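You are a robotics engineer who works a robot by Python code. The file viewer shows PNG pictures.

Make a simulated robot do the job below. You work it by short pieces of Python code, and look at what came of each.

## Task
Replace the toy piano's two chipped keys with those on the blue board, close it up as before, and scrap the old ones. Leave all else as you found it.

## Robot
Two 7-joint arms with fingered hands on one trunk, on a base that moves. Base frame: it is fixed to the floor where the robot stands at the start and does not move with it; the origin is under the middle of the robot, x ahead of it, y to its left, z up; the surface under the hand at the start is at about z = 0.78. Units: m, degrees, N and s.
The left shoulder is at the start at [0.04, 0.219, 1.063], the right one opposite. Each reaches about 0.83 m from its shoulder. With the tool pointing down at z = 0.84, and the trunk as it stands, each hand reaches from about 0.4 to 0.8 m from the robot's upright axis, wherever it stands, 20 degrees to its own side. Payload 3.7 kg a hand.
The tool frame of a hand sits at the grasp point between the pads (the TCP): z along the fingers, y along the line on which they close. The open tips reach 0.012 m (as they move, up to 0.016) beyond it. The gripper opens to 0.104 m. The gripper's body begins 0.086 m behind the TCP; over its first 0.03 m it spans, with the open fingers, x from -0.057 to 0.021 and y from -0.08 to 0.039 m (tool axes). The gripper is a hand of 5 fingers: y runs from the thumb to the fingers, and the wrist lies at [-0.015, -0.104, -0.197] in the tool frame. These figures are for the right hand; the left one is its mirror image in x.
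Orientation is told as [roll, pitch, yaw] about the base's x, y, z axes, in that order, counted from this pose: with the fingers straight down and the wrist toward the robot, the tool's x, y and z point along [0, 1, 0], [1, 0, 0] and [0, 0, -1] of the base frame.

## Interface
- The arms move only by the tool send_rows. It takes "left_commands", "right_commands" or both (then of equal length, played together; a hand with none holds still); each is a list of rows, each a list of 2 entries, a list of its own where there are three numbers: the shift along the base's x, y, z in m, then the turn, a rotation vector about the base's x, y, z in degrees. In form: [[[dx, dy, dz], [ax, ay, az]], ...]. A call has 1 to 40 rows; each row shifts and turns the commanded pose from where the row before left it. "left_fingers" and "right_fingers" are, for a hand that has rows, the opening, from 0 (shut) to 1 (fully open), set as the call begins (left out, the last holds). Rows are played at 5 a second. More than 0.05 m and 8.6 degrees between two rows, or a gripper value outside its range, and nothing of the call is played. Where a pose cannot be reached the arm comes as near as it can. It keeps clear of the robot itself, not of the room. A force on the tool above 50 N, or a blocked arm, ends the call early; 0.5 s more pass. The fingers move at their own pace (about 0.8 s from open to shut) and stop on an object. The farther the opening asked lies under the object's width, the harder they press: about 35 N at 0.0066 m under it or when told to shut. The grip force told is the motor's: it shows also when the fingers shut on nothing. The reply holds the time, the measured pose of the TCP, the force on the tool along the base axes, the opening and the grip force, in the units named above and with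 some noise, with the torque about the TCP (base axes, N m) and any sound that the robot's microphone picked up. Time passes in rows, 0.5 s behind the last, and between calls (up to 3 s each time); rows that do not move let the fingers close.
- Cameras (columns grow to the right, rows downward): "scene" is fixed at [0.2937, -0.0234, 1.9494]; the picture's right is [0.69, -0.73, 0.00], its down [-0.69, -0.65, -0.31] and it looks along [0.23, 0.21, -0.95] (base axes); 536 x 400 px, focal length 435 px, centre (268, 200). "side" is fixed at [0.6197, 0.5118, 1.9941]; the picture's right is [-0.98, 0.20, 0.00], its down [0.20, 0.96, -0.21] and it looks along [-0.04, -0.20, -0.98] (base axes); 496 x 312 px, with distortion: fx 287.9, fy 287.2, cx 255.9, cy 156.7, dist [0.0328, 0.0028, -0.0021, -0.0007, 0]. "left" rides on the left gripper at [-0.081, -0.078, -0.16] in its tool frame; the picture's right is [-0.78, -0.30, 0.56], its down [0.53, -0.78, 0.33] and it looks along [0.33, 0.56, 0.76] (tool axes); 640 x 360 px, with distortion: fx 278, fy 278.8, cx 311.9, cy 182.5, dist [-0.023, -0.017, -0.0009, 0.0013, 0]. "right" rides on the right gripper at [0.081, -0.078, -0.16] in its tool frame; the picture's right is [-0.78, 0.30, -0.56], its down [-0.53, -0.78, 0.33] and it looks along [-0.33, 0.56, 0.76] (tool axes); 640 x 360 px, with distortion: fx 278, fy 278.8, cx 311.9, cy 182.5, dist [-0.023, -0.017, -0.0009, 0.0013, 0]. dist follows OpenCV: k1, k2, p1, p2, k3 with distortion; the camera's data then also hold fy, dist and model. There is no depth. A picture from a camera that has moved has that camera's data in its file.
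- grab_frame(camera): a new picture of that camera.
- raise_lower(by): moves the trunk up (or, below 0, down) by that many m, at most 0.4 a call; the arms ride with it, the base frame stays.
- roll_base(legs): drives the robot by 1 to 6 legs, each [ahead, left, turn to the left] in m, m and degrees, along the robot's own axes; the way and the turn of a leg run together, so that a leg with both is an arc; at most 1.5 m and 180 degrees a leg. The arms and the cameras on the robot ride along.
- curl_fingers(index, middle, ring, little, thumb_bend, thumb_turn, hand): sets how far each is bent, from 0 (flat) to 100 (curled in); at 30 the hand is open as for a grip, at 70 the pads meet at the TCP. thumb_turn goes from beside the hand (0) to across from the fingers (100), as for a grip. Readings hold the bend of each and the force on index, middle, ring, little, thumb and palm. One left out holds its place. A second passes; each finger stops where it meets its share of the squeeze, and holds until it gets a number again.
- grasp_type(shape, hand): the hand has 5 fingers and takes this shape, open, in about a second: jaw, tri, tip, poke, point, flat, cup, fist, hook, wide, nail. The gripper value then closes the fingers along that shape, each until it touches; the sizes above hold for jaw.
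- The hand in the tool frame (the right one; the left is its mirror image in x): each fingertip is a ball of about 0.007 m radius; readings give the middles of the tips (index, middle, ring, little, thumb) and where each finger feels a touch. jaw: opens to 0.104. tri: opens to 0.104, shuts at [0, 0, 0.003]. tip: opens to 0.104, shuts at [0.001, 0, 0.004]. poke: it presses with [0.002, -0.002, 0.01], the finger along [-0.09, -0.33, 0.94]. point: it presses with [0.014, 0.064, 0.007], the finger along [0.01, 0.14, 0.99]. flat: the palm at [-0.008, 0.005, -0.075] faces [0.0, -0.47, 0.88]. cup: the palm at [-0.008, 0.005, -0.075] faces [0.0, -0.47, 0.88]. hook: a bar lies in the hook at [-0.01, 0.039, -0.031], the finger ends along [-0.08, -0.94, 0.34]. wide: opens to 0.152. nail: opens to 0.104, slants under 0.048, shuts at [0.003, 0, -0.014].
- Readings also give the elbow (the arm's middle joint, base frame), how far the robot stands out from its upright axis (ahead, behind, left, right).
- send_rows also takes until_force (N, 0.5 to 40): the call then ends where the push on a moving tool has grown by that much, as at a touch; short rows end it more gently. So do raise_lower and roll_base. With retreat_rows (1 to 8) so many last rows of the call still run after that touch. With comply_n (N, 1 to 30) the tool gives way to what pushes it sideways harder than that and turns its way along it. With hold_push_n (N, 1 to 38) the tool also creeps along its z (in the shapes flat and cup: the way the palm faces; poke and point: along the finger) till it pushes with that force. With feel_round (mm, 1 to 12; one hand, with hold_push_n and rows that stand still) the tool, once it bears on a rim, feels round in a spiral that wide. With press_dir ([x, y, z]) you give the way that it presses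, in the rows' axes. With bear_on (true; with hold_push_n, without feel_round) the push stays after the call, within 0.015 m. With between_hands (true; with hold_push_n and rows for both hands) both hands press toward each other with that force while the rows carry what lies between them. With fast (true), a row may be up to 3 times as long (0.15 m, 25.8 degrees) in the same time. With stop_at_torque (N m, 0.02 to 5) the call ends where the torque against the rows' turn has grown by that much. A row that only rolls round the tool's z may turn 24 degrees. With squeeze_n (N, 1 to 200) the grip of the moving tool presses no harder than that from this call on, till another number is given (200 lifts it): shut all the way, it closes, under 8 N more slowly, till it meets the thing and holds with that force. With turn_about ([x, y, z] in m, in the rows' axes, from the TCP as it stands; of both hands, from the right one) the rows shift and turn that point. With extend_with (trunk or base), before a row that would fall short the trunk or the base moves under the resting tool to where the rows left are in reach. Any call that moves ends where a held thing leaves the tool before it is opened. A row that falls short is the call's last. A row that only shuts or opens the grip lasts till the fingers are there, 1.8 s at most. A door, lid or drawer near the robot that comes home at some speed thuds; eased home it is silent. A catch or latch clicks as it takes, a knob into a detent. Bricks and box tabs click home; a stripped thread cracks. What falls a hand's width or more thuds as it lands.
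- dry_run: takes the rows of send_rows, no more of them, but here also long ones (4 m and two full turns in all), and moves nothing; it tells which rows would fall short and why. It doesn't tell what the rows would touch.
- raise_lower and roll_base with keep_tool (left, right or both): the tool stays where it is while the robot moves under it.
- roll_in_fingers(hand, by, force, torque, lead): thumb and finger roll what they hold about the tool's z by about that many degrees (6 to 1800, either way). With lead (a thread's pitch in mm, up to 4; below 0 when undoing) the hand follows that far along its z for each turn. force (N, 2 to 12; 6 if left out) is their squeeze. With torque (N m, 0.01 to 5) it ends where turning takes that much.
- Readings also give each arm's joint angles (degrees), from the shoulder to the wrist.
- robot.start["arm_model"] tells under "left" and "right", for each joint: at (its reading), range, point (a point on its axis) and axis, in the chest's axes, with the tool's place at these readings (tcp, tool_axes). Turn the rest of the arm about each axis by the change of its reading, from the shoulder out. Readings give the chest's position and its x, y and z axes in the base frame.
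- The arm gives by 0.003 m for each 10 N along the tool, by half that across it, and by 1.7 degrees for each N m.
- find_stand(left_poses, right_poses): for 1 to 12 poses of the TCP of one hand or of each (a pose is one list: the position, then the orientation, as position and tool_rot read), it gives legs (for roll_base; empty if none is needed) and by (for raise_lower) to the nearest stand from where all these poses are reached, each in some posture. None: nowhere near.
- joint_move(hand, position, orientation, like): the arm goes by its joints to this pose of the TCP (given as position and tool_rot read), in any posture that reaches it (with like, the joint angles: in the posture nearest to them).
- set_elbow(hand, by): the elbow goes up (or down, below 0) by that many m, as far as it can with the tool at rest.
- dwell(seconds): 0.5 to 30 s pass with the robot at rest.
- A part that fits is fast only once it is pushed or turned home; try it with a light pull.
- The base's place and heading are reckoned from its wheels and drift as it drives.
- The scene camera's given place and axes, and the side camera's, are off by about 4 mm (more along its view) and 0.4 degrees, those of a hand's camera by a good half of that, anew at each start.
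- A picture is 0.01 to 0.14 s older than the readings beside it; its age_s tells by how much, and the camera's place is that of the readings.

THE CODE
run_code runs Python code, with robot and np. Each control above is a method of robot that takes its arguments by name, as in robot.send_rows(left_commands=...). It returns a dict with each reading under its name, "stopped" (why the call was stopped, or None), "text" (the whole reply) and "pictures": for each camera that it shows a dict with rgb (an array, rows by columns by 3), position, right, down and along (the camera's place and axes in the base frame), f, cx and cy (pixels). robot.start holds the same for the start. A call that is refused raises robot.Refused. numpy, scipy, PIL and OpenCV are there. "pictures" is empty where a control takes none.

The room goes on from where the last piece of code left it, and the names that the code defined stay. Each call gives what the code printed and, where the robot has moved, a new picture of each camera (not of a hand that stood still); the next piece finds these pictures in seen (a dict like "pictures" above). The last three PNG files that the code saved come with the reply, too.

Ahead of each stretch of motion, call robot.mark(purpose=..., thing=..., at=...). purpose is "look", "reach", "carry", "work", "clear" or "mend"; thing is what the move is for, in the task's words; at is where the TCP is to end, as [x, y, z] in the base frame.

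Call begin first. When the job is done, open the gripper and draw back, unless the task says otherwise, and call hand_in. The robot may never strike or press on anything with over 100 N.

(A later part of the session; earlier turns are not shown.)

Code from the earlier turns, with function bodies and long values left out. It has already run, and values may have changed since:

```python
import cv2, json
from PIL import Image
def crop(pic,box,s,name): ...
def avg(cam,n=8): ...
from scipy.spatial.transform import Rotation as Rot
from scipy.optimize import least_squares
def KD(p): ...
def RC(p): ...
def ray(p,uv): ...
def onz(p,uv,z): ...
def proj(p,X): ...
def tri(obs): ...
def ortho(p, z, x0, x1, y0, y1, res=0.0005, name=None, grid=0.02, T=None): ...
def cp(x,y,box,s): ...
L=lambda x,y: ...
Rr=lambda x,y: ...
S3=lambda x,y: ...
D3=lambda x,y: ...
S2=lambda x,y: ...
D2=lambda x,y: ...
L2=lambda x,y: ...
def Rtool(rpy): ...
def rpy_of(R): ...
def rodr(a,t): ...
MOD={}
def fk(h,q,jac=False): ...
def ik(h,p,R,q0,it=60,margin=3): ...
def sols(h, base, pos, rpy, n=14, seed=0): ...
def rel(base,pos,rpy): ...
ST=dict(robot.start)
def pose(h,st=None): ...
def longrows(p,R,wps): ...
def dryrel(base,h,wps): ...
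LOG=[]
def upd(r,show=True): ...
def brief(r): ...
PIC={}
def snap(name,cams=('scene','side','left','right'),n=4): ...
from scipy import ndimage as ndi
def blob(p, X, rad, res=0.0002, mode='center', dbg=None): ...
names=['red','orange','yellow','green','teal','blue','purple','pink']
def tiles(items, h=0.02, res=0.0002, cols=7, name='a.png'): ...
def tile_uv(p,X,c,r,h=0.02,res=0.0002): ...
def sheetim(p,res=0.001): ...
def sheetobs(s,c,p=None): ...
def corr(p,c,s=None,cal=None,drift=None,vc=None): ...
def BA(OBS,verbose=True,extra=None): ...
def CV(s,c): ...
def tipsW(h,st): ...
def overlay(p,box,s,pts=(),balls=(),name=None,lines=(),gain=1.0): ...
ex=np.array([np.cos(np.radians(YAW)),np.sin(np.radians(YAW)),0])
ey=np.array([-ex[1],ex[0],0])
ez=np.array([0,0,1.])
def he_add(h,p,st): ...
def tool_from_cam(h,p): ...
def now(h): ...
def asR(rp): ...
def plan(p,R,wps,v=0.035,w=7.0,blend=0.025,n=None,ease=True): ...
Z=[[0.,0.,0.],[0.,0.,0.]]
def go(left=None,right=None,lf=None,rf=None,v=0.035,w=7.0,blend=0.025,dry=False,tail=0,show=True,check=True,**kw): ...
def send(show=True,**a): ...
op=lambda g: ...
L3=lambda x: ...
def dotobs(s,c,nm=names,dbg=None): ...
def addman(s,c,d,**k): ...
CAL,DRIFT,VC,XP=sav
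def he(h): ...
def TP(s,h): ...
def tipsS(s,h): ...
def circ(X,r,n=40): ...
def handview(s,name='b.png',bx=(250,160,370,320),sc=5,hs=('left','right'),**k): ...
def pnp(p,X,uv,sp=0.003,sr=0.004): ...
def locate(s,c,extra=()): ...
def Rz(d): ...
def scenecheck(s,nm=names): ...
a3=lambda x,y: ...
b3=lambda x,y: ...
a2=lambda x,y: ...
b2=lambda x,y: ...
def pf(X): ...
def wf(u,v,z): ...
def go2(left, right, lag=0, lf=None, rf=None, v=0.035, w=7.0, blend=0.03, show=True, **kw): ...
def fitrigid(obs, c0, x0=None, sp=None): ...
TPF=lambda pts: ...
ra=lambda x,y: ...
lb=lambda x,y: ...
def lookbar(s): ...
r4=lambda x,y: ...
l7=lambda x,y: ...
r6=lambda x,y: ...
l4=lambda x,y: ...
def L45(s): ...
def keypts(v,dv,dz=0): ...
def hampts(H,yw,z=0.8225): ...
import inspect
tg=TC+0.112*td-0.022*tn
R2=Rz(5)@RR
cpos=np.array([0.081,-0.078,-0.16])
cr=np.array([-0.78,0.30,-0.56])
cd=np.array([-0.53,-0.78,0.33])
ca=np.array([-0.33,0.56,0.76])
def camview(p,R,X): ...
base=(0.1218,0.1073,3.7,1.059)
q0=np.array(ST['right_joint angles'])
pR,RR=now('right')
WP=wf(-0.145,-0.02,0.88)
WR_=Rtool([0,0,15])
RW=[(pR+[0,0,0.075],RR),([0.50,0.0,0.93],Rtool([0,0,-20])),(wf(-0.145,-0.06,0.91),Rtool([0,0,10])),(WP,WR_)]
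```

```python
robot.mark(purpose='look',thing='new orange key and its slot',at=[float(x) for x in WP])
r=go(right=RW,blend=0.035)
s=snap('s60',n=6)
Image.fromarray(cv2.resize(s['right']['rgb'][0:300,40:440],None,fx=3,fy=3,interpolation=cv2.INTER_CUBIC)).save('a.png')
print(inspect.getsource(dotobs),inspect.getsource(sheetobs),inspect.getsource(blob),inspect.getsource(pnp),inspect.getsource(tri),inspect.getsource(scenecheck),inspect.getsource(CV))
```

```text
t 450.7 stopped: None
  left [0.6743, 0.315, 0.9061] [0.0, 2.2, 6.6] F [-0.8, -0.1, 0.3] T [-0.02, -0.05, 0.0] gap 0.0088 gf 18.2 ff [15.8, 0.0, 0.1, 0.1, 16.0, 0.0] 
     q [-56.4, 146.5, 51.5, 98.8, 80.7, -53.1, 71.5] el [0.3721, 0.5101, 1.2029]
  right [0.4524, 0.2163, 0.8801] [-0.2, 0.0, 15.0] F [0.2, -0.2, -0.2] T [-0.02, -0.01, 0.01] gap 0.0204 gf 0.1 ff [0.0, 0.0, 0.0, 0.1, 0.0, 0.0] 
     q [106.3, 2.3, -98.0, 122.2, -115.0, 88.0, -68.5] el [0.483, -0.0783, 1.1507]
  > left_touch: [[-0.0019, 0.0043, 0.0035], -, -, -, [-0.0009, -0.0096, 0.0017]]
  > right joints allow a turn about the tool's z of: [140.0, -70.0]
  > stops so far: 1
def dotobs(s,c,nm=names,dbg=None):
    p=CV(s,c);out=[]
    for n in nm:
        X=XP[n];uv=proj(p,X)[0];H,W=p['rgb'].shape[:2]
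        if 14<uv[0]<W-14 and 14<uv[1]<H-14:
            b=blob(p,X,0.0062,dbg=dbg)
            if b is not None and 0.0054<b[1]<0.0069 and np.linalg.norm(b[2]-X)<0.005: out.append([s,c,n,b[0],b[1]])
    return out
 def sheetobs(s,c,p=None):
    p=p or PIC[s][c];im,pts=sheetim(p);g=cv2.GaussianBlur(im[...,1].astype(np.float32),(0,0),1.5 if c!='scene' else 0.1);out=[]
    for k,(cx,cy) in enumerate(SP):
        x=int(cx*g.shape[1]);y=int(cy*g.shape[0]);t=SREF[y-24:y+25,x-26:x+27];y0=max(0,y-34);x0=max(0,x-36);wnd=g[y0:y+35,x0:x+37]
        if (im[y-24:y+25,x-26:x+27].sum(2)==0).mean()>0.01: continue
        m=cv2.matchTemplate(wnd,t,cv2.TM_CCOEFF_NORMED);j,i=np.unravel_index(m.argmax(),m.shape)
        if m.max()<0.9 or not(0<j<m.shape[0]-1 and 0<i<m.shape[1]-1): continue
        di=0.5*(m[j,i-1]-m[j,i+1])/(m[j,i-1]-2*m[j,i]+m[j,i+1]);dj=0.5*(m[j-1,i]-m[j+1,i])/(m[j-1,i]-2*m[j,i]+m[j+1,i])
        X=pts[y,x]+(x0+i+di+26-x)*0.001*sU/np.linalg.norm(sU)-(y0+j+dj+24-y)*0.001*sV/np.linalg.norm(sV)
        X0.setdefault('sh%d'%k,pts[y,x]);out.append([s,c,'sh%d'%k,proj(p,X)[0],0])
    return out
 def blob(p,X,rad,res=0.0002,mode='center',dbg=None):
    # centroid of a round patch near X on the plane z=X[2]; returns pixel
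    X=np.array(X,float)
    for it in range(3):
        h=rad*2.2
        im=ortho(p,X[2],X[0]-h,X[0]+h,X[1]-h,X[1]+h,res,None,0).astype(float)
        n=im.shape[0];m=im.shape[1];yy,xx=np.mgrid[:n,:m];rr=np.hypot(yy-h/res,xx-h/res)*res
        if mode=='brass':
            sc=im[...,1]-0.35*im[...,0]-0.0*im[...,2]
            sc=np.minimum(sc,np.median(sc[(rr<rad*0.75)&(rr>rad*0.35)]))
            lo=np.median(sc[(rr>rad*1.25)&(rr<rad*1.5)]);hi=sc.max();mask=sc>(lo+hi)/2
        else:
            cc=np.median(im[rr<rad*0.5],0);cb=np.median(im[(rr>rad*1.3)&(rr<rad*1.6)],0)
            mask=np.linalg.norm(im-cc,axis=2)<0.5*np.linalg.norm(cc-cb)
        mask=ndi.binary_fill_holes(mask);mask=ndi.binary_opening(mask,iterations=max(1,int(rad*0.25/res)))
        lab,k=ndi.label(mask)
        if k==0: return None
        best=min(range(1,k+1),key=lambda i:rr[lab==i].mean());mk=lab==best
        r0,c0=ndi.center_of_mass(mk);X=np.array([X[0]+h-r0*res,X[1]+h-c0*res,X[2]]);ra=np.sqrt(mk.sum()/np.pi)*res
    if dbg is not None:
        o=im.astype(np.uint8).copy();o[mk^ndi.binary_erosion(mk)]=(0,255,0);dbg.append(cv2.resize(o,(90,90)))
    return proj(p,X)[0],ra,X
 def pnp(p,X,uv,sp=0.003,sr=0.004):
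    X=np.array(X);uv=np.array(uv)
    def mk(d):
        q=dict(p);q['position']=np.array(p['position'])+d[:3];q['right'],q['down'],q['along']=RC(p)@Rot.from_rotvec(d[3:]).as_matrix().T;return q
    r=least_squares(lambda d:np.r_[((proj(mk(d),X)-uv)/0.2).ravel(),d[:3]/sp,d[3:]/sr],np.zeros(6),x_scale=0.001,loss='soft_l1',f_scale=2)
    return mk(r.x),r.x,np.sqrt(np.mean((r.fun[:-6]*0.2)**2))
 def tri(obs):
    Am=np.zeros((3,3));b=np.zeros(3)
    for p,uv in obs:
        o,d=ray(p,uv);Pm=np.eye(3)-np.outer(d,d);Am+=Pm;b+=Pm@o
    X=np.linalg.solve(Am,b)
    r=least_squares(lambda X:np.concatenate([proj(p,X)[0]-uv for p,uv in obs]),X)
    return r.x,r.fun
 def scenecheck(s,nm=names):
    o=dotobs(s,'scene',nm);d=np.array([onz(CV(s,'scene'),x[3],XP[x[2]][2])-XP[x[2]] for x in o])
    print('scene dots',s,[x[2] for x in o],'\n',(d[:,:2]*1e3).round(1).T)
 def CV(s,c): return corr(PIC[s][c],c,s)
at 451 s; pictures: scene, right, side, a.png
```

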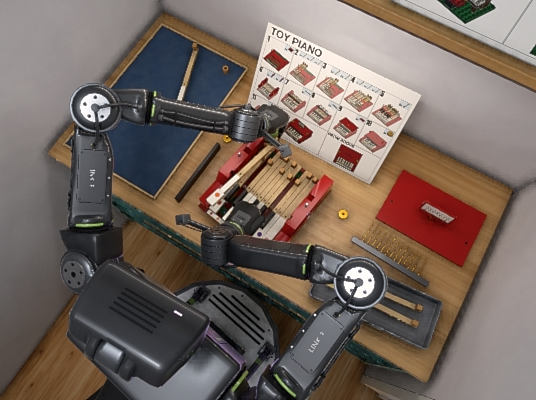

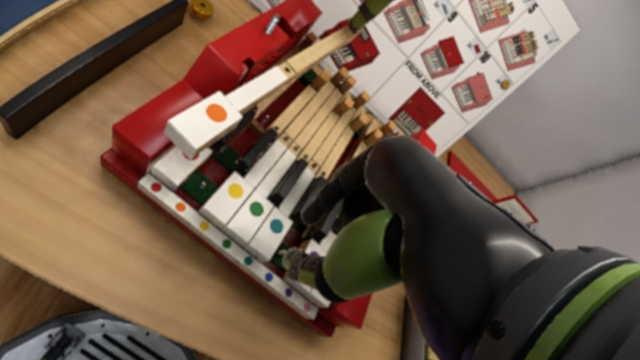

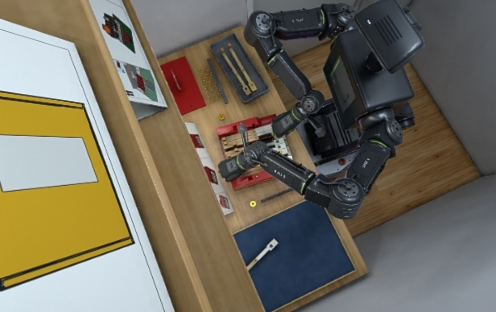

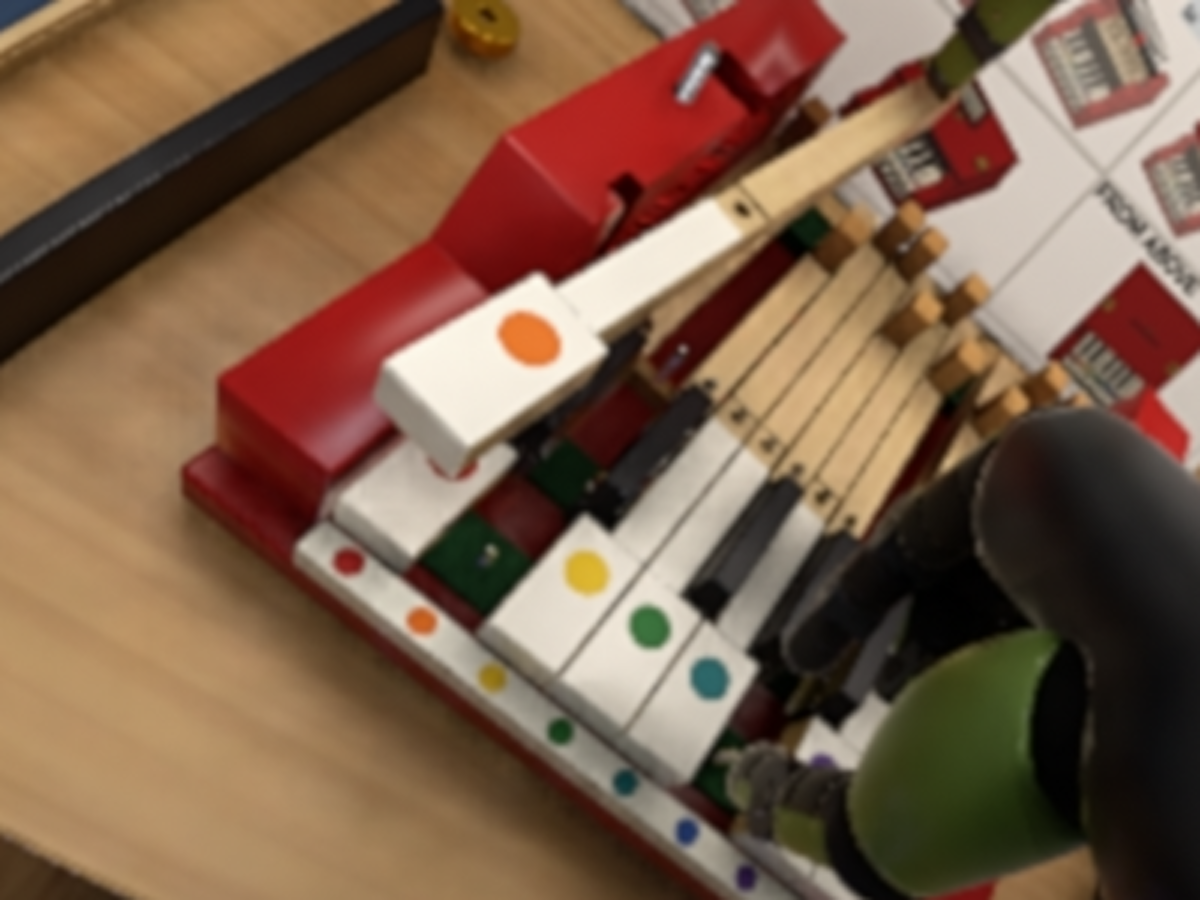

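```python
print(names)
def loc2(s,c,nm):
    o=dotobs(s,c,nm)+sheetobs(s,c,CV(s,c));o=[x for x in o if x[2] in XP]
    q,d,e=pnp(CV(s,c),[XP[x[2]] for x in o],[x[3] for x in o],sp=0.0015,sr=0.002)
    t=TP(s,c)[0];dt=d[:3]+np.cross(d[3:],t-CV(s,c)['position']);print('locate',s,c,[x[2] for x in o],(dt*1e3).round(1),np.degrees(d[3:]).round(2),'rms %.2f'%e)
    return q,dt
NM=['red','yellow','green','teal','purple','pink']
qR,dR=loc2('s60','right',NM);qL,dL=loc2('s60','left',NM);scenecheck('s60',NM)
sc=CV('s60','scene');sd=CV('s60','side')
dbg=[]
b1=blob(qR,wf(-0.125,0.064,0.891),0.0062,dbg=dbg);b2=blob(sc,wf(-0.125,0.064,0.891),0.0062,dbg=dbg)
X,res=tri([(qR,b1[0]),(sc,b2[0])]);print(pf(X).round(4),res.round(2),b1[1],b2[1])
i1=ortho(qR,X[2],-0.17,0.10,0.02,0.10,0.0003,None,0.01,T=TPF)
i2=ortho(qR,0.827,-0.17,0.10,0.02,0.10,0.0003,None,0.01,T=TPF)
i3=ortho(qL,X[2],-0.17,0.10,0.02,0.10,0.0003,None,0.01,T=TPF)
i4=ortho(qL,0.827,-0.17,0.10,0.02,0.10,0.0003,None,0.01,T=TPF)
i5=ortho(sc,X[2],-0.17,0.10,0.02,0.10,0.0003,None,0.01,T=TPF)
Image.fromarray(np.hstack([i1,i2,i3,i4,i5])).save('a.png')
print(pf(TP('s60','left')[0]+dL))
```

```text
['red', 'orange', 'yellow', 'green', 'teal', 'blue', 'purple', 'pink']
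locate s60 right ['yellow', 'green', 'teal', 'sh4', 'sh8', 'sh9', 'sh12'] [ 0.3  0.2 -1.4] [ 0.06  0.03 -0.02] rms 0.11
locate s60 left ['sh0', 'sh1', 'sh7', 'sh11', 'sh12'] [-1.1  0.1 -0.9] [0.03 0.05 0.03] rms 0.11
scene dots s60 ['purple'] 
 [[ 0.1]
 [-0. ]]
[-0.1253  0.0636  0.8959] [-0.01 -0.04  0.08  0.14] 0.0035016134589356974 0.005640767343449978
[0.086  0.0608 0.9057]
at 451 s; pictures: a.png
```

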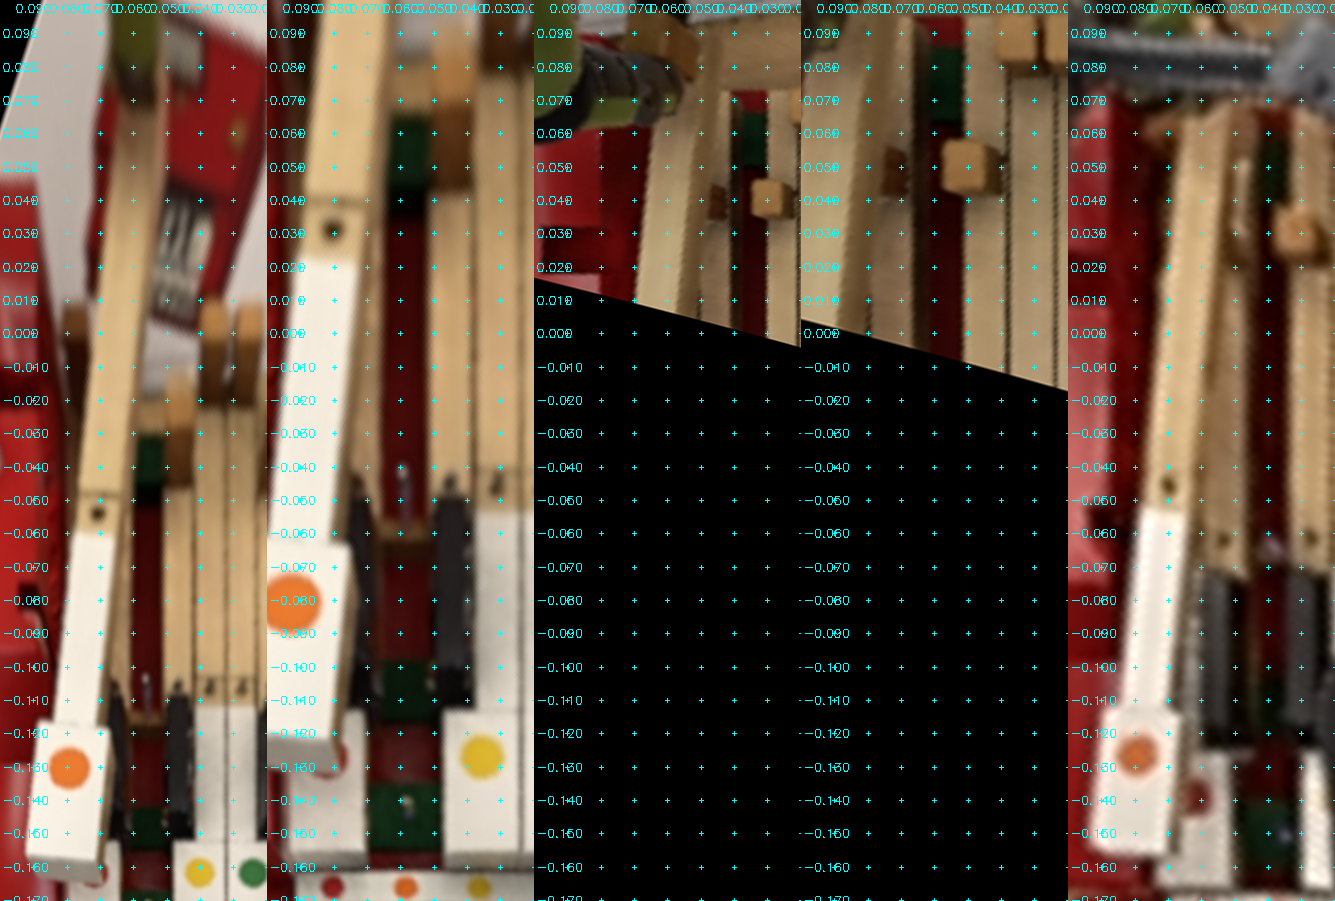

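```python
def lum(p): 
    if '_l' not in p: p['_l']=p['rgb'].astype(np.float32).mean(2)
    return p['_l']
def edgefind(p,X,t,pol,rng=3.0,img=None):
    # X point on edge, t tangent (3D); pol: +1 if brighter on the side of 'inw'
    uv=proj(p,X)[0];d=proj(p,X+0.001*t)[0]-uv;d/=np.linalg.norm(d);n=np.array([-d[1],d[0]])
    H,W=p['rgb'].shape[:2]
    if not(6<uv[0]<W-6 and 6<uv[1]<H-6): return None
    if pol is not None and (proj(p,X+0.001*pol)[0]-uv)@n<0: n=-n
    s=np.arange(-rng,rng+0.01,0.1);L=p['rgb'].astype(np.float32).mean(2) if img is None else img
    pr=np.mean([ndi.map_coordinates(L,[uv[1]+s*n[1]+k*d[1],uv[0]+s*n[0]+k*d[0]],order=1) for k in(-1.5,-0.75,0,0.75,1.5)],0)
    g=ndi.gaussian_filter1d(pr,4,order=1,mode='nearest')*10
    if pol is None: g=np.abs(g)
    i=g.argmax()
    if i in(0,len(s)-1) or g[i]<6: return None
    w=np.clip(g-0.5*g[i],0,None);lab,_=ndi.label(w>0);w[lab!=lab[i]]=0
    return uv+n*(w@s/w.sum()),n,g[i]
KD=dict(uf=-0.1555,us=-0.1125,hw=0.0113,lw=0.0064,ur=0.095,th=0.016,udot=-0.127,uh=-0.0455,uw=-0.0525)
def keyedges(v0,dv,cam,K=KD):
    E=[];z=0.827
    def add(a,b,n,pol,tag):
        for f in np.linspace(0,1,n):
            A=wf(*a);B=wf(*b);E.append((A+f*(B-A),(B-A)/np.linalg.norm(B-A),pol,tag))
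    vh=v0+dv
    if cam!='left':
        add((K['uf']+.004,vh+K['hw'],z),(K['us']-.004,vh+K['hw'],z),6,-ey,'hl')
        add((K['uf']+.004,vh-K['hw'],z),(K['us']-.004,vh-K['hw'],z),6,ey,'hr')
        add((K['uf'],vh-K['hw']+.003,z),(K['uf'],vh+K['hw']-.003,z),5,ex,'hf')
        add((-0.105,v0+K['lw'],z),(-0.058,v0+K['lw'],z),6,-ey,'wl')
        add((-0.105,v0-K['lw'],z),(-0.058,v0-K['lw'],z),6,ey,'wr')
        add((K['uw'],v0-.003,z),(K['uw'],v0+.003,z),3,-ex,'ww')
        if cam=='right':
            add((-0.03,v0+K['lw'],z),(0.04,v0+K['lw'],z),6,-ey,'ll')
    else:
        add((0.02,v0+K['lw'],z),(0.058,v0+K['lw'],z),6,-ey,'Ll')
        add((0.02,v0-K['lw'],z),(0.07,v0-K['lw'],z),7,ey,'Lr')
    return E
def keyfit(cams,v0,dv,x0,prior=None,rngs=(5,3,2,1.5),skip=(),pts=True,K=KD):
    c0=wf(0.0845,v0,0.842);f=lambda x,X:Rot.from_rotvec(TPFm@x[3:]).apply(np.array(X)-c0)+c0+TPFm@x[:3]
    x=np.array(x0,float)
    for rg in rngs:
        O=[];Pt=[];Rm=Rot.from_rotvec(TPFm@x[3:]).as_matrix()
        for c,p in cams.items():
            L=p['rgb'].astype(np.float32).mean(2)
            if c in('left','right'):
                for X,t,pol,tag in keyedges(v0,dv,c,K):
                    if tag in skip: continue
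                    e=edgefind(p,f(x,X),Rm@t,Rm@pol,rg,L)
                    if e: O.append((p,X,e[0],e[1],tag))
            if c!='left' and pts:
                Xd=wf(K['udot'],v0+dv,0.827);b=blob(p,f(x,Xd),0.0062)
                if b and 0.0052<b[1]<0.0072: Pt.append((p,Xd,b[0],c+' dot',0.12 if c=='right' else 0.15))
                if c=='right':
                    Xd=wf(K['uh'],v0,0.827);b=blob(p,f(x,Xd),0.0019,res=0.0001)
                    if b and 0.001<b[1]<0.003: Pt.append((p,Xd,b[0],c+' hole',0.3))
        def res(x):
            r=[(proj(p,f(x,X))[0]-uv)@n/0.4 for p,X,uv,n,_ in O]
            for p,X,uv,_,sg in Pt: r+=list((proj(p,f(x,X))[0]-uv)/sg)
            if prior is not None: r+=list((x-prior[0])/prior[1])
            return np.array(r)
        r=least_squares(res,x,x_scale=0.001,loss='soft_l1',f_scale=1.5);x=r.x
    tg_={}
    for o,e in zip(O,r.fun): tg_.setdefault(o[4],[]).append(e*0.4)
    print({k:(len(v),round(float(np.mean(v)),2)) for k,v in tg_.items()},[(q[3],(proj(q[0],f(x,q[1]))[0]-q[2]).round(2).tolist()) for q in Pt])
    print('shift mm',(x[:3]*1e3).round(2),'roll,pitch,yaw',np.degrees(x[3:]).round(2))
    for nm,X in(('rear',wf(0.095,v0,0.811)),('pin',wf(-0.0455,v0,0.811)),('front',wf(-0.155,v0,0.811))): print('  ',nm,(TPFm.T@(f(x,X)-X)*1e3).round(2))
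    return x,(lambda X:f(x,X))
TPFm=np.stack([ex,ey,ez],1)
def keylines(f,v0,dv,K=KD):
    vh=v0+dv;o=[(K['uf'],vh-K['hw']),(K['uf'],vh+K['hw']),(K['us'],vh+K['hw']),(K['us'],v0+K['lw']),(0.02,v0+K['lw']),(K['ur'],v0+K['lw']),(K['ur'],v0-K['lw']),(0.02,v0-K['lw']),(K['us'],v0-K['lw']),(K['us'],vh-K['hw']),(K['uf'],vh-K['hw'])]
    L=[[f(wf(u,v,0.827)) for u,v in o],[f(wf(u,v,0.811)) for u,v in o[5:]+o[1:2]]]
    L.append([f(wf(0.0845+a*0.006,v0+b*0.005,0.845)) for a,b in((-1,-1),(-1,1),(1,1),(1,-1),(-1,-1))])
    return L
V0=0.0585
x0=np.array([0.002,0.002,0.0645,0,0,np.radians(-4.9)])
xk,fk_=keyfit({'right':qR,'left':qL,'scene':sc},V0,0.0003,x0,prior=(x0,np.array([.004,.004,.004,.05,.05,.05])))
overlay(qR,(140,0,400,180),5,lines=keylines(fk_,V0,0.0003),name='a.png');overlay(qL,(280,200,440,360),6,lines=keylines(fk_,V0,0.0003),name='b.png',gain=1.4)
print(ST['left_fingertips'])
```

```text
Traceback (most recent call last):
  File "code83", line 77, in <module>
    xk,fk_=keyfit({'right':qR,'left':qL,'scene':sc},V0,0.0003,x0,prior=(x0,np.array([.004,.004,.004,.05,.05,.05])))
           ~~~~~~^^^^^^^^^^^^^^^^^^^^^^^^^^^^^^^^^^^^^^^^^^^^^^^^^^^^^^^^^^^^^^^^^^^^^^^^^^^^^^^^^^^^^^^^^^^^^^^^^^
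  File "code83", line 49, in keyfit
    e=edgefind(p,f(x,X),Rm@t,Rm@pol,rg,L)
  File "code83", line 7, in edgefind
    uv=proj(p,X)[0];d=proj(p,X+0.001*t)[0]-uv;d/=np.linalg.norm(d);n=np.array([-d[1],d[0]])
       ~~~~^^^^^
  File "code3", line 20, in proj
    K,D=KD(p); X=np.atleast_2d(np.array(X,float))
        ~~^^^
TypeError: 'dict' object is not callable
at 451 s; pictures: none, as the robot has not moved
```

```python
KEYD=KD
import re
def KD(p):
    K=np.array([[p['f'],0,p['cx']],[0,p.get('fy',p['f']),p['cy']],[0,0,1.]])
    D=np.array(p.get('dist',np.zeros(5)),float)
    return K,D
xk,fk_=keyfit({'right':qR,'left':qL,'scene':sc},V0,0.0003,x0,prior=(x0,np.array([.004,.004,.004,.05,.05,.05])))
overlay(qR,(140,0,400,180),5,lines=keylines(fk_,V0,0.0003),name='a.png');overlay(qL,(280,200,440,360),6,lines=keylines(fk_,V0,0.0003),name='b.png',gain=1.4)
print(ST['left_fingertips'])
```

```text
{'hl': (6, -0.2), 'hr': (6, -0.0), 'hf': (5, -0.16), 'wl': (6, 0.27), 'wr': (6, 0.32), 'ww': (3, 0.36), 'll': (6, 0.02), 'Ll': (6, 0.16), 'Lr': (6, 0.18)} [('right dot', [0.11, 0.02]), ('right hole', [0.35, -1.08]), ('scene dot', [0.27, 0.18])]
shift mm [ 0.72 -0.06 62.38] roll,pitch,yaw [ 1.93 -0.35 -5.83]
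   rear [ 0.91 -0.09 62.45]
   pin [ 1.64 14.19 61.82]
   front [ 2.2  25.31 61.33]
[[-0.002, 0.0094, 0.0044], [0.0079, -0.002, -0.059], [0.0252, -0.0037, -0.0645], [0.0366, -0.0054, -0.0707], [0.0006, -0.0136, 0.0027]]
at 451 s; pictures: a.png, b.png
```

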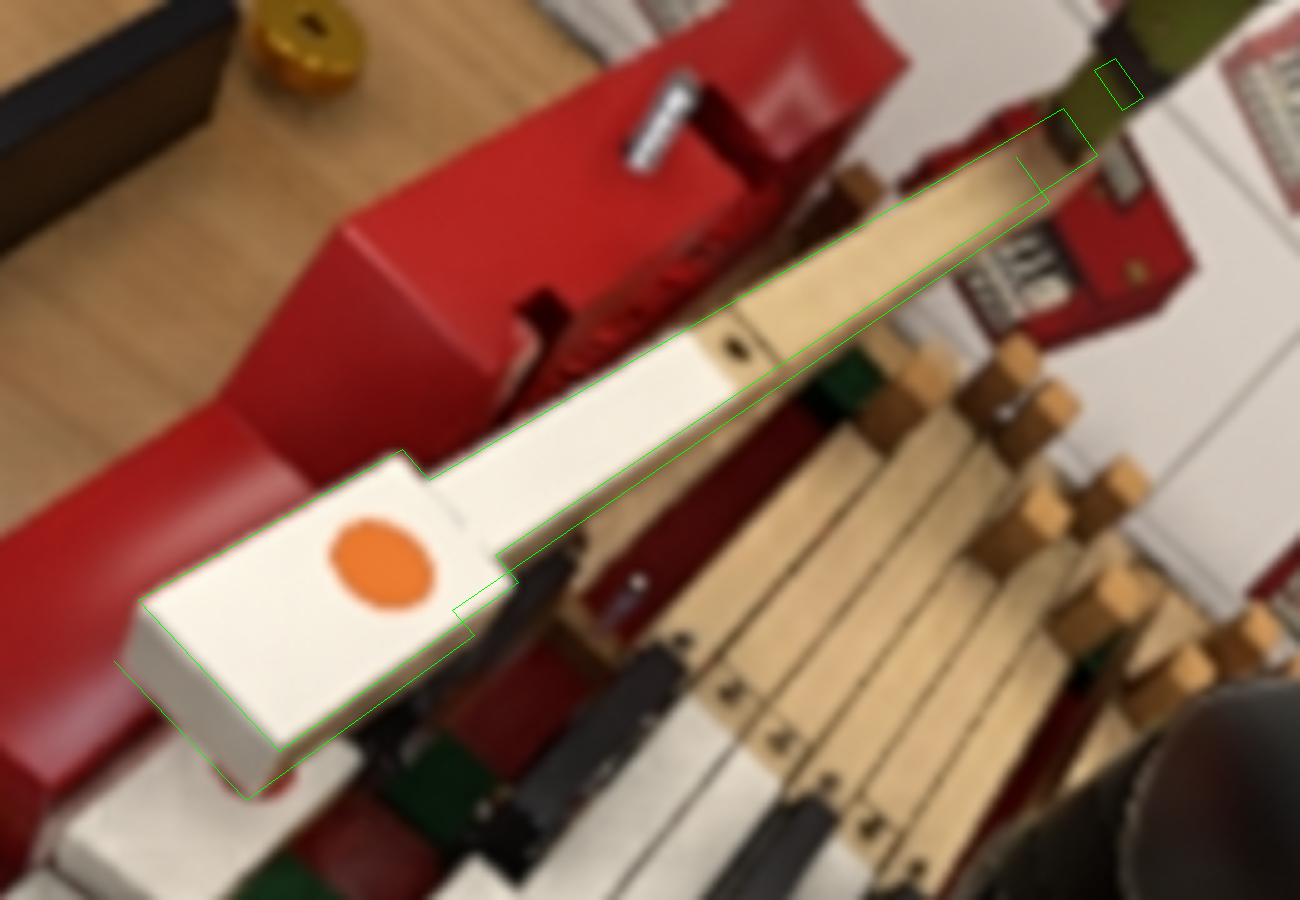

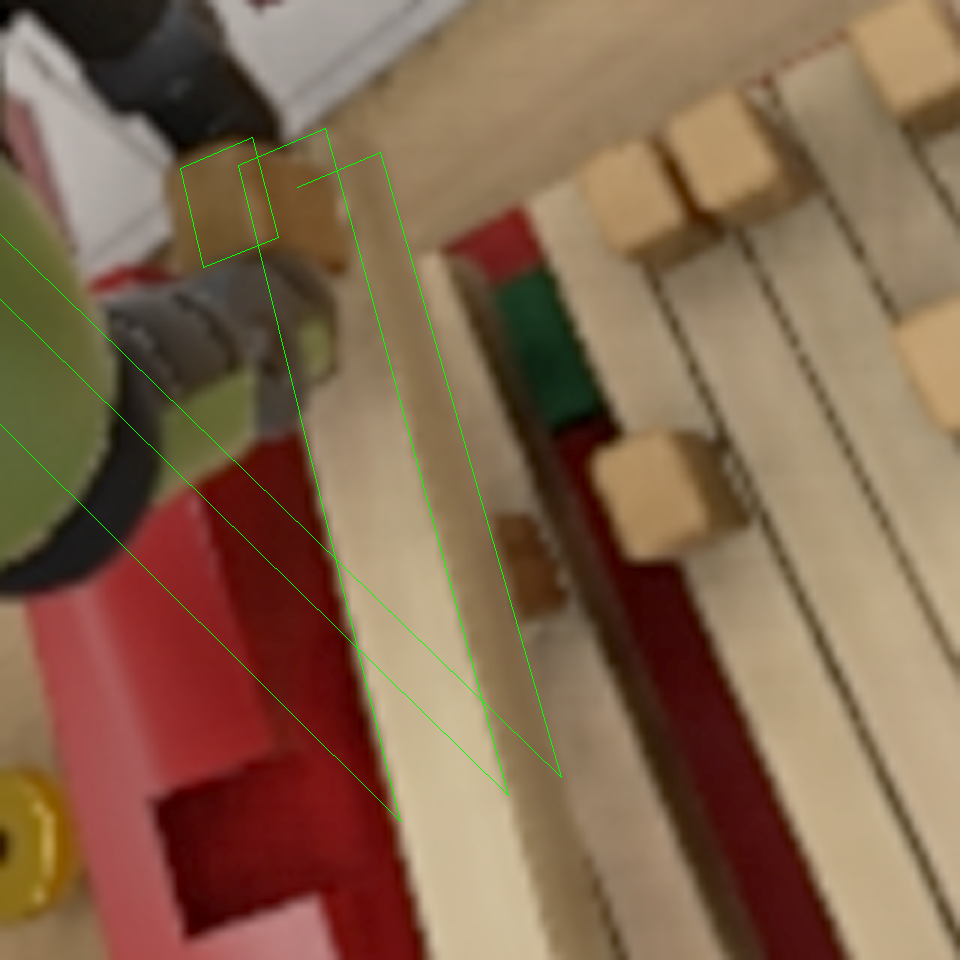

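```python
def keymove(x,dz,du=0.0,dv=0.0,pit=0.0,yawc=0.0,v0=None,n=6,gain=1.0,roll=False,**kw):
    # move the left tool so that the key goes from fit x to (du,dv,dz), level
    v0=V0 if v0 is None else v0
    c0=wf(0.0845,v0,0.842);p,R=now('left')
    cur=c0+TPFm@x[:3];tgt=c0+TPFm@np.array([du,dv,dz])
    rv=np.array([-x[3] if roll else 0.0,np.radians(pit)-x[4],np.radians(yawc)-x[5]])*gain
    dR=Rot.from_rotvec(TPFm@rv);d=tgt-cur
    wt=np.minimum(1,np.minimum((np.arange(n)+1)/2.0,(n-np.arange(n))/2.0));wt/=wt.sum()
    rows=[[L3(d*w),L3(np.degrees(TPFm@rv)*w)] for w in wt]
    print('move',(TPFm.T@d*1e3).round(2),np.degrees(rv).round(2))
    return send(left_commands=rows,**kw)
def keylook(name,x0,v0,dv,show=True,sp=None,**kw):
    snap(name,n=6)
    qR,dR=loc2(name,'right',NM);qL,dL=loc2(name,'left',NM);sc=CV(name,'scene')
    x0=np.array(x0,float);x0[3]=0
    x,f=keyfit({'right':qR,'left':qL,'scene':sc},v0,dv,x0,prior=(x0,np.array([.004,.004,.004,.012,.05,.05])),**kw)
    if show:
        uv=proj(qR,[f(wf(-0.16,v0,0.81)),f(wf(0.09,v0,0.84))]);b=(max(0,int(uv[0,0]-45)),max(0,int(uv[1,1]-15)),int(uv[1,0]+30),int(uv[0,1]+40))
        overlay(qR,b,5,lines=keylines(f,v0,dv)[:1],name='a.png');overlay(qL,(280,200,440,360),6,name='b.png',gain=1.4)
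    return x,f,qR,qL
KEYD['udot']=-0.1272;KEYD['uh']=-0.0465
robot.mark(purpose='carry',thing='new orange key into its slot',at=[float(x) for x in wf(0.0845,V0,0.842)])
r=keymove(xk,0.032,du=-0.0005,n=7)
xk,fk_,qR,qL=keylook('s61',[-0.0005,0,0.032,0,0,0],V0,0.0003,rngs=(8,5,3,2,1.5))
```

```text
move [ -1.22   0.06 -30.38] [0.   0.35 5.83]
t 452.6 stopped: None
  left [0.6746, 0.3142, 0.8774] [-0.2, 2.3, 12.6] F [0.5, 0.1, 1.8] T [-0.05, 0.03, 0.0] gap 0.0092 gf 17.7 ff [17.4, 0.1, 0.1, 0.0, 16.7, 0.0] 
     q [-62.2, 146.6, 54.4, 99.2, 74.0, -57.5, 80.7] el [0.3843, 0.5082, 1.1792]
  right [0.4521, 0.216, 0.8805] [-0.2, 0.0, 15.0] F [0.8, 0.3, 0.1] T [-0.02, 0.01, 0.01] gap 0.0204 gf 0.0 ff [0.0, 0.0, 0.1, 0.0, 0.0, 0.1] 
     q [106.3, 2.3, -98.0, 122.2, -115.1, 88.0, -68.3] el [0.4849, -0.0822, 1.1518]
  > left_touch: [[-0.0016, 0.0056, 0.0041], -, -, -, [-0.0027, -0.0081, 0.0019]]
  > left joints allow a turn about the tool's z of: [80.0, 0.0]
  > stops so far: 1
locate s61 right ['red', 'yellow', 'sh4', 'sh8', 'sh9', 'sh12'] [-0.1  0.2 -1.1] [ 0.06  0.05 -0.05] rms 0.13
locate s61 left ['sh0', 'sh11'] [ 0.5 -0.1  0. ] [-0.06 -0.05  0.06] rms 0.05
{'hl': (1, 1.1), 'hr': (1, 0.82), 'hf': (2, -0.51), 'wr': (2, 0.2), 'll': (1, -0.71), 'Ll': (4, 0.08), 'Lr': (2, 0.2)} [('right dot', [0.04, -0.1]), ('right hole', [0.35, 0.62])]
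shift mm [-11.11  -4.92  30.53] roll,pitch,yaw [ 0.26  5.87 -0.74]
   rear [-14.34  -4.89  29.61]
   pin [-13.59  -3.12  43.98]
   front [-13.01  -1.74  55.18]
at 453 s; pictures: scene, left, side, a.png, b.png
```

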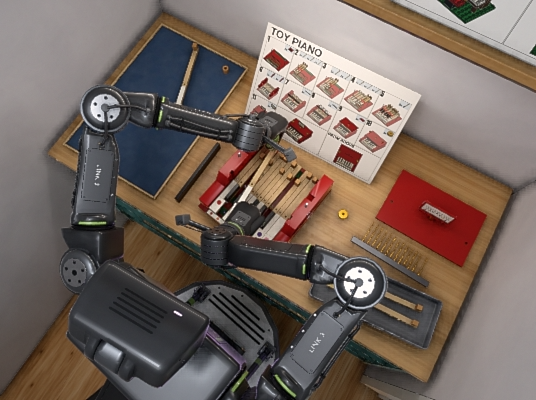

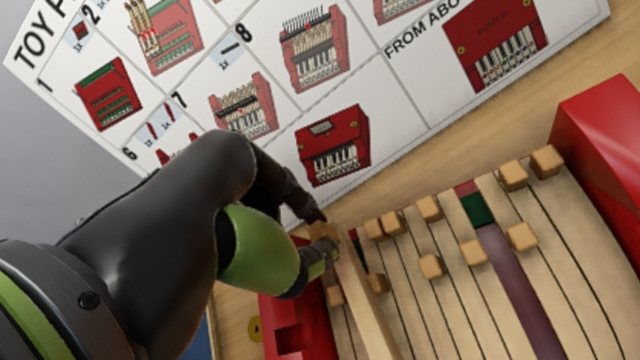

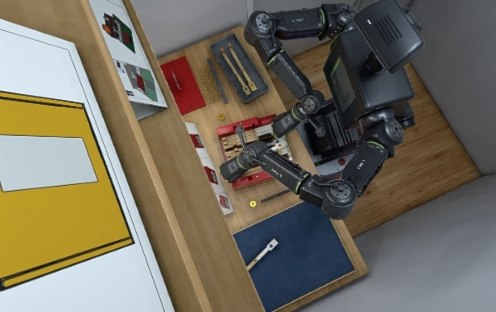

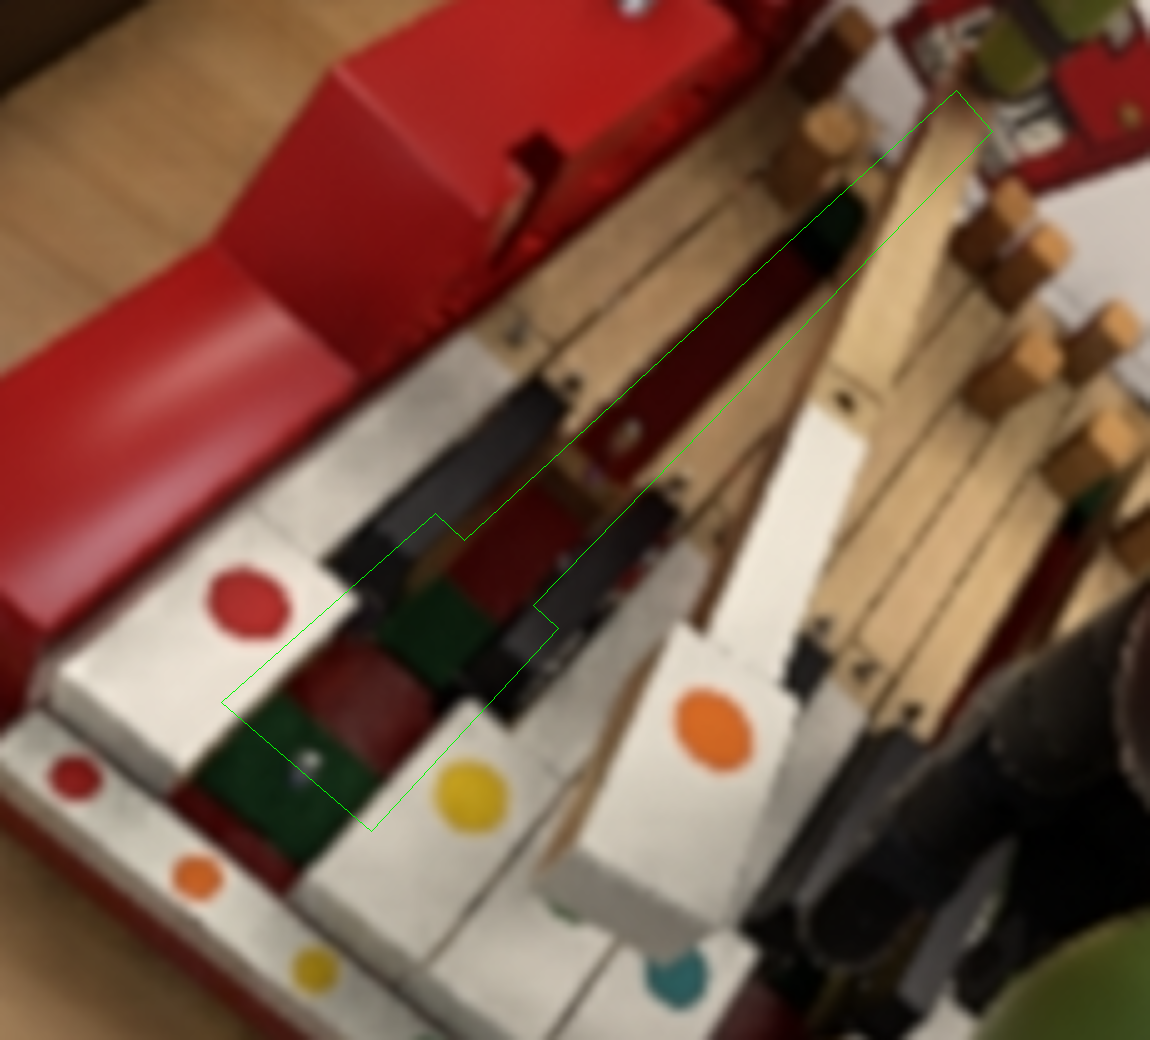

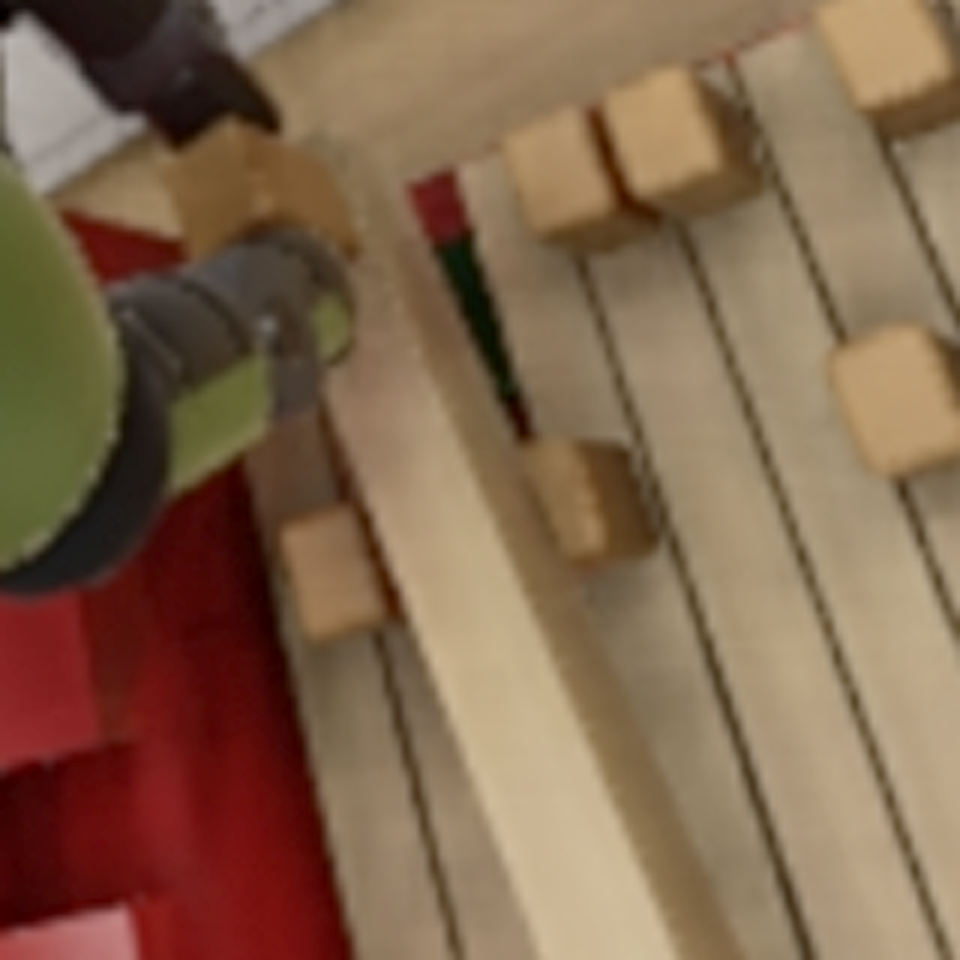

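```python
for t in LOG[-14:]:
    m=re.search(r'clock: (\S+)',t);f_=re.search(r'left_fingertips: (.*)',t);b_=re.search(r'left_bend: (.*)',t);g_=re.search(r'left_finger_gap: (.*)',t);tt=re.search(r'left_touch: (.*)',t);rt=re.search(r'left_tool_rot: (.*)',t)
    if f_:
        F=np.array(eval(f_.group(1)));print(m.group(1),F[0],F[4],b_.group(1),g_.group(1),tt.group(1) if tt else None,rt.group(1))
for i in range(3):
    r=robot.dry_run(left_commands=[Z]);
x0=[0,0,0.033,0,0,np.radians(11)]
x0=np.array(x0)
xk,fk_=keyfit({'right':qR,'left':qL,'scene':CV('s61','scene')},V0,0.0003,x0,prior=(x0,np.array([.004,.004,.004,.03,.05,.05])),rngs=(8,6,4,3,2),skip=('hr','wr'))
overlay(qR,(140,20,400,260),4,lines=keylines(fk_,V0,0.0003),name='a.png')
ims=[overlay(PIC[s]['left'],(280,195,370,290),7,gain=1.5) for s in('s58','s59','s60','s61')]
Image.fromarray(np.vstack([np.hstack(ims[:2]),np.hstack(ims[2:])])).save('b.png')
```

```text
420.9 [-0.0087  0.0169  0.0042] [ 0.0004 -0.0178  0.0036] [62.0, 62.0, 95.0, 96.0, 62.0, 100.0] 0.0204 None [0.2, 0.0, 122.4]
421.8 [-0.0011  0.0578  0.0037] [ 0.0003 -0.0592  0.0017] [31.0, 91.0, 95.0, 96.0, 33.0, 98.0] 0.0934 None [0.1, 0.0, 122.4]
424.6 [-0.0025  0.0109  0.0033] [ 0.0006 -0.0124  0.0023] [68.0, 97.0, 99.0, 100.0, 63.0, 100.0] 0.0171 [[-0.0013, 0.0065, 0.0032], -, -, -, [-0.0013, -0.008, 0.002]] [0.2, -0.1, 122.4]
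425.9 [-0.0003  0.0189  0.004 ] [ 0.     -0.0189  0.0027] [60.0, 94.0, 96.0, 97.0, 60.0, 100.0] 0.0249 None [0.1, 0.0, 122.4]
427.3 [0.0003 0.0203 0.0039] [ 0.0001 -0.0213  0.0029] [60.0, 93.0, 95.0, 97.0, 60.0, 100.0] 0.0267 None [0.1, 0.0, 122.4]
427.8 [0.0003 0.0203 0.0039] [ 0.0001 -0.0213  0.0029] [60.0, 93.0, 95.0, 97.0, 60.0, 100.0] 0.0267 None [0.1, 0.0, 122.3]
429.5 [0.0001 0.0091 0.0032] [-0.0002 -0.0143  0.001 ] [69.0, 97.0, 99.0, 100.0, 64.0, 100.0] 0.01 [[-0.0009, 0.0042, 0.0043], -, -, -, [-0.0004, -0.0087, 0.002]] [0.0, -0.1, 122.4]
432.6 [-0.0013  0.0085  0.0031] [-0.0002 -0.0143  0.001 ] [69.0, 100.0, 100.0, 100.0, 64.0, 100.0] 0.0099 [[-0.0012, 0.0047, 0.0032], -, -, -, [0.0007, -0.009, 0.0021]] [0.0, 1.8, 122.3]
441.2 [-0.0028  0.0098  0.0036] [-0.0021 -0.0124  0.0015] [68.0, 100.0, 100.0, 100.0, 64.0, 100.0] 0.0095 [[-0.0029, 0.0058, 0.0033], -, -, -, [-0.0023, -0.0079, 0.0023]] [0.1, 2.2, 6.6]
442.6 [-0.0028  0.0098  0.0036] [-0.0021 -0.0124  0.0015] [68.0, 100.0, 100.0, 100.0, 64.0, 100.0] 0.0095 [[-0.003, 0.0059, 0.0035], -, -, -, [-0.0022, -0.0087, 0.0017]] [0.1, 2.2, 6.6]
444.1 [-0.0029  0.0098  0.0043] [-0.0037 -0.0128  0.002 ] [68.0, 100.0, 100.0, 100.0, 64.0, 100.0] 0.0095 [[-0.0022, 0.0062, 0.0045], -, -, -, [-0.004, -0.0086, 0.0013]] [0.1, 2.2, 6.6]
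445.6 [-0.0029  0.0103  0.0039] [-0.0032 -0.0129  0.0019] [68.0, 100.0, 100.0, 100.0, 64.0, 100.0] 0.0095 [[-0.0027, 0.0055, 0.004], -, -, -, [-0.0028, -0.0072, 0.0018]] [0.1, 2.2, 6.6]
450.7 [-0.002   0.0094  0.0044] [ 0.0006 -0.0136  0.0027] [69.0, 100.0, 100.0, 100.0, 65.0, 100.0] 0.0088 [[-0.0019, 0.0043, 0.0035], -, -, -, [-0.0009, -0.0096, 0.0017]] [0.0, 2.2, 6.6]
452.6 [-0.0019  0.0101  0.0047] [-0.0024 -0.0113  0.002 ] [67.0, 100.0, 100.0, 100.0, 65.0, 100.0] 0.0092 [[-0.0016, 0.0056, 0.0041], -, -, -, [-0.0027, -0.0081, 0.0019]] [-0.2, 2.3, 12.6]
{'hl': (6, -0.08), 'hf': (5, 0.25), 'wl': (6, 0.56), 'ww': (3, 0.08), 'll': (6, -0.1), 'Ll': (6, 0.11), 'Lr': (7, 0.15)} [('right dot', [-0.3, 0.05]), ('right hole', [0.19, 0.11])]
shift mm [-0.65 -0.99 32.97] roll,pitch,yaw [ 0.16  6.94 10.22]
   rear [-4.62  0.62 31.94]
   pin [ -1.37 -24.28  48.78]
   front [  1.17 -43.68  61.91]
at 453 s; pictures: scene, side, a.png, b.png
```

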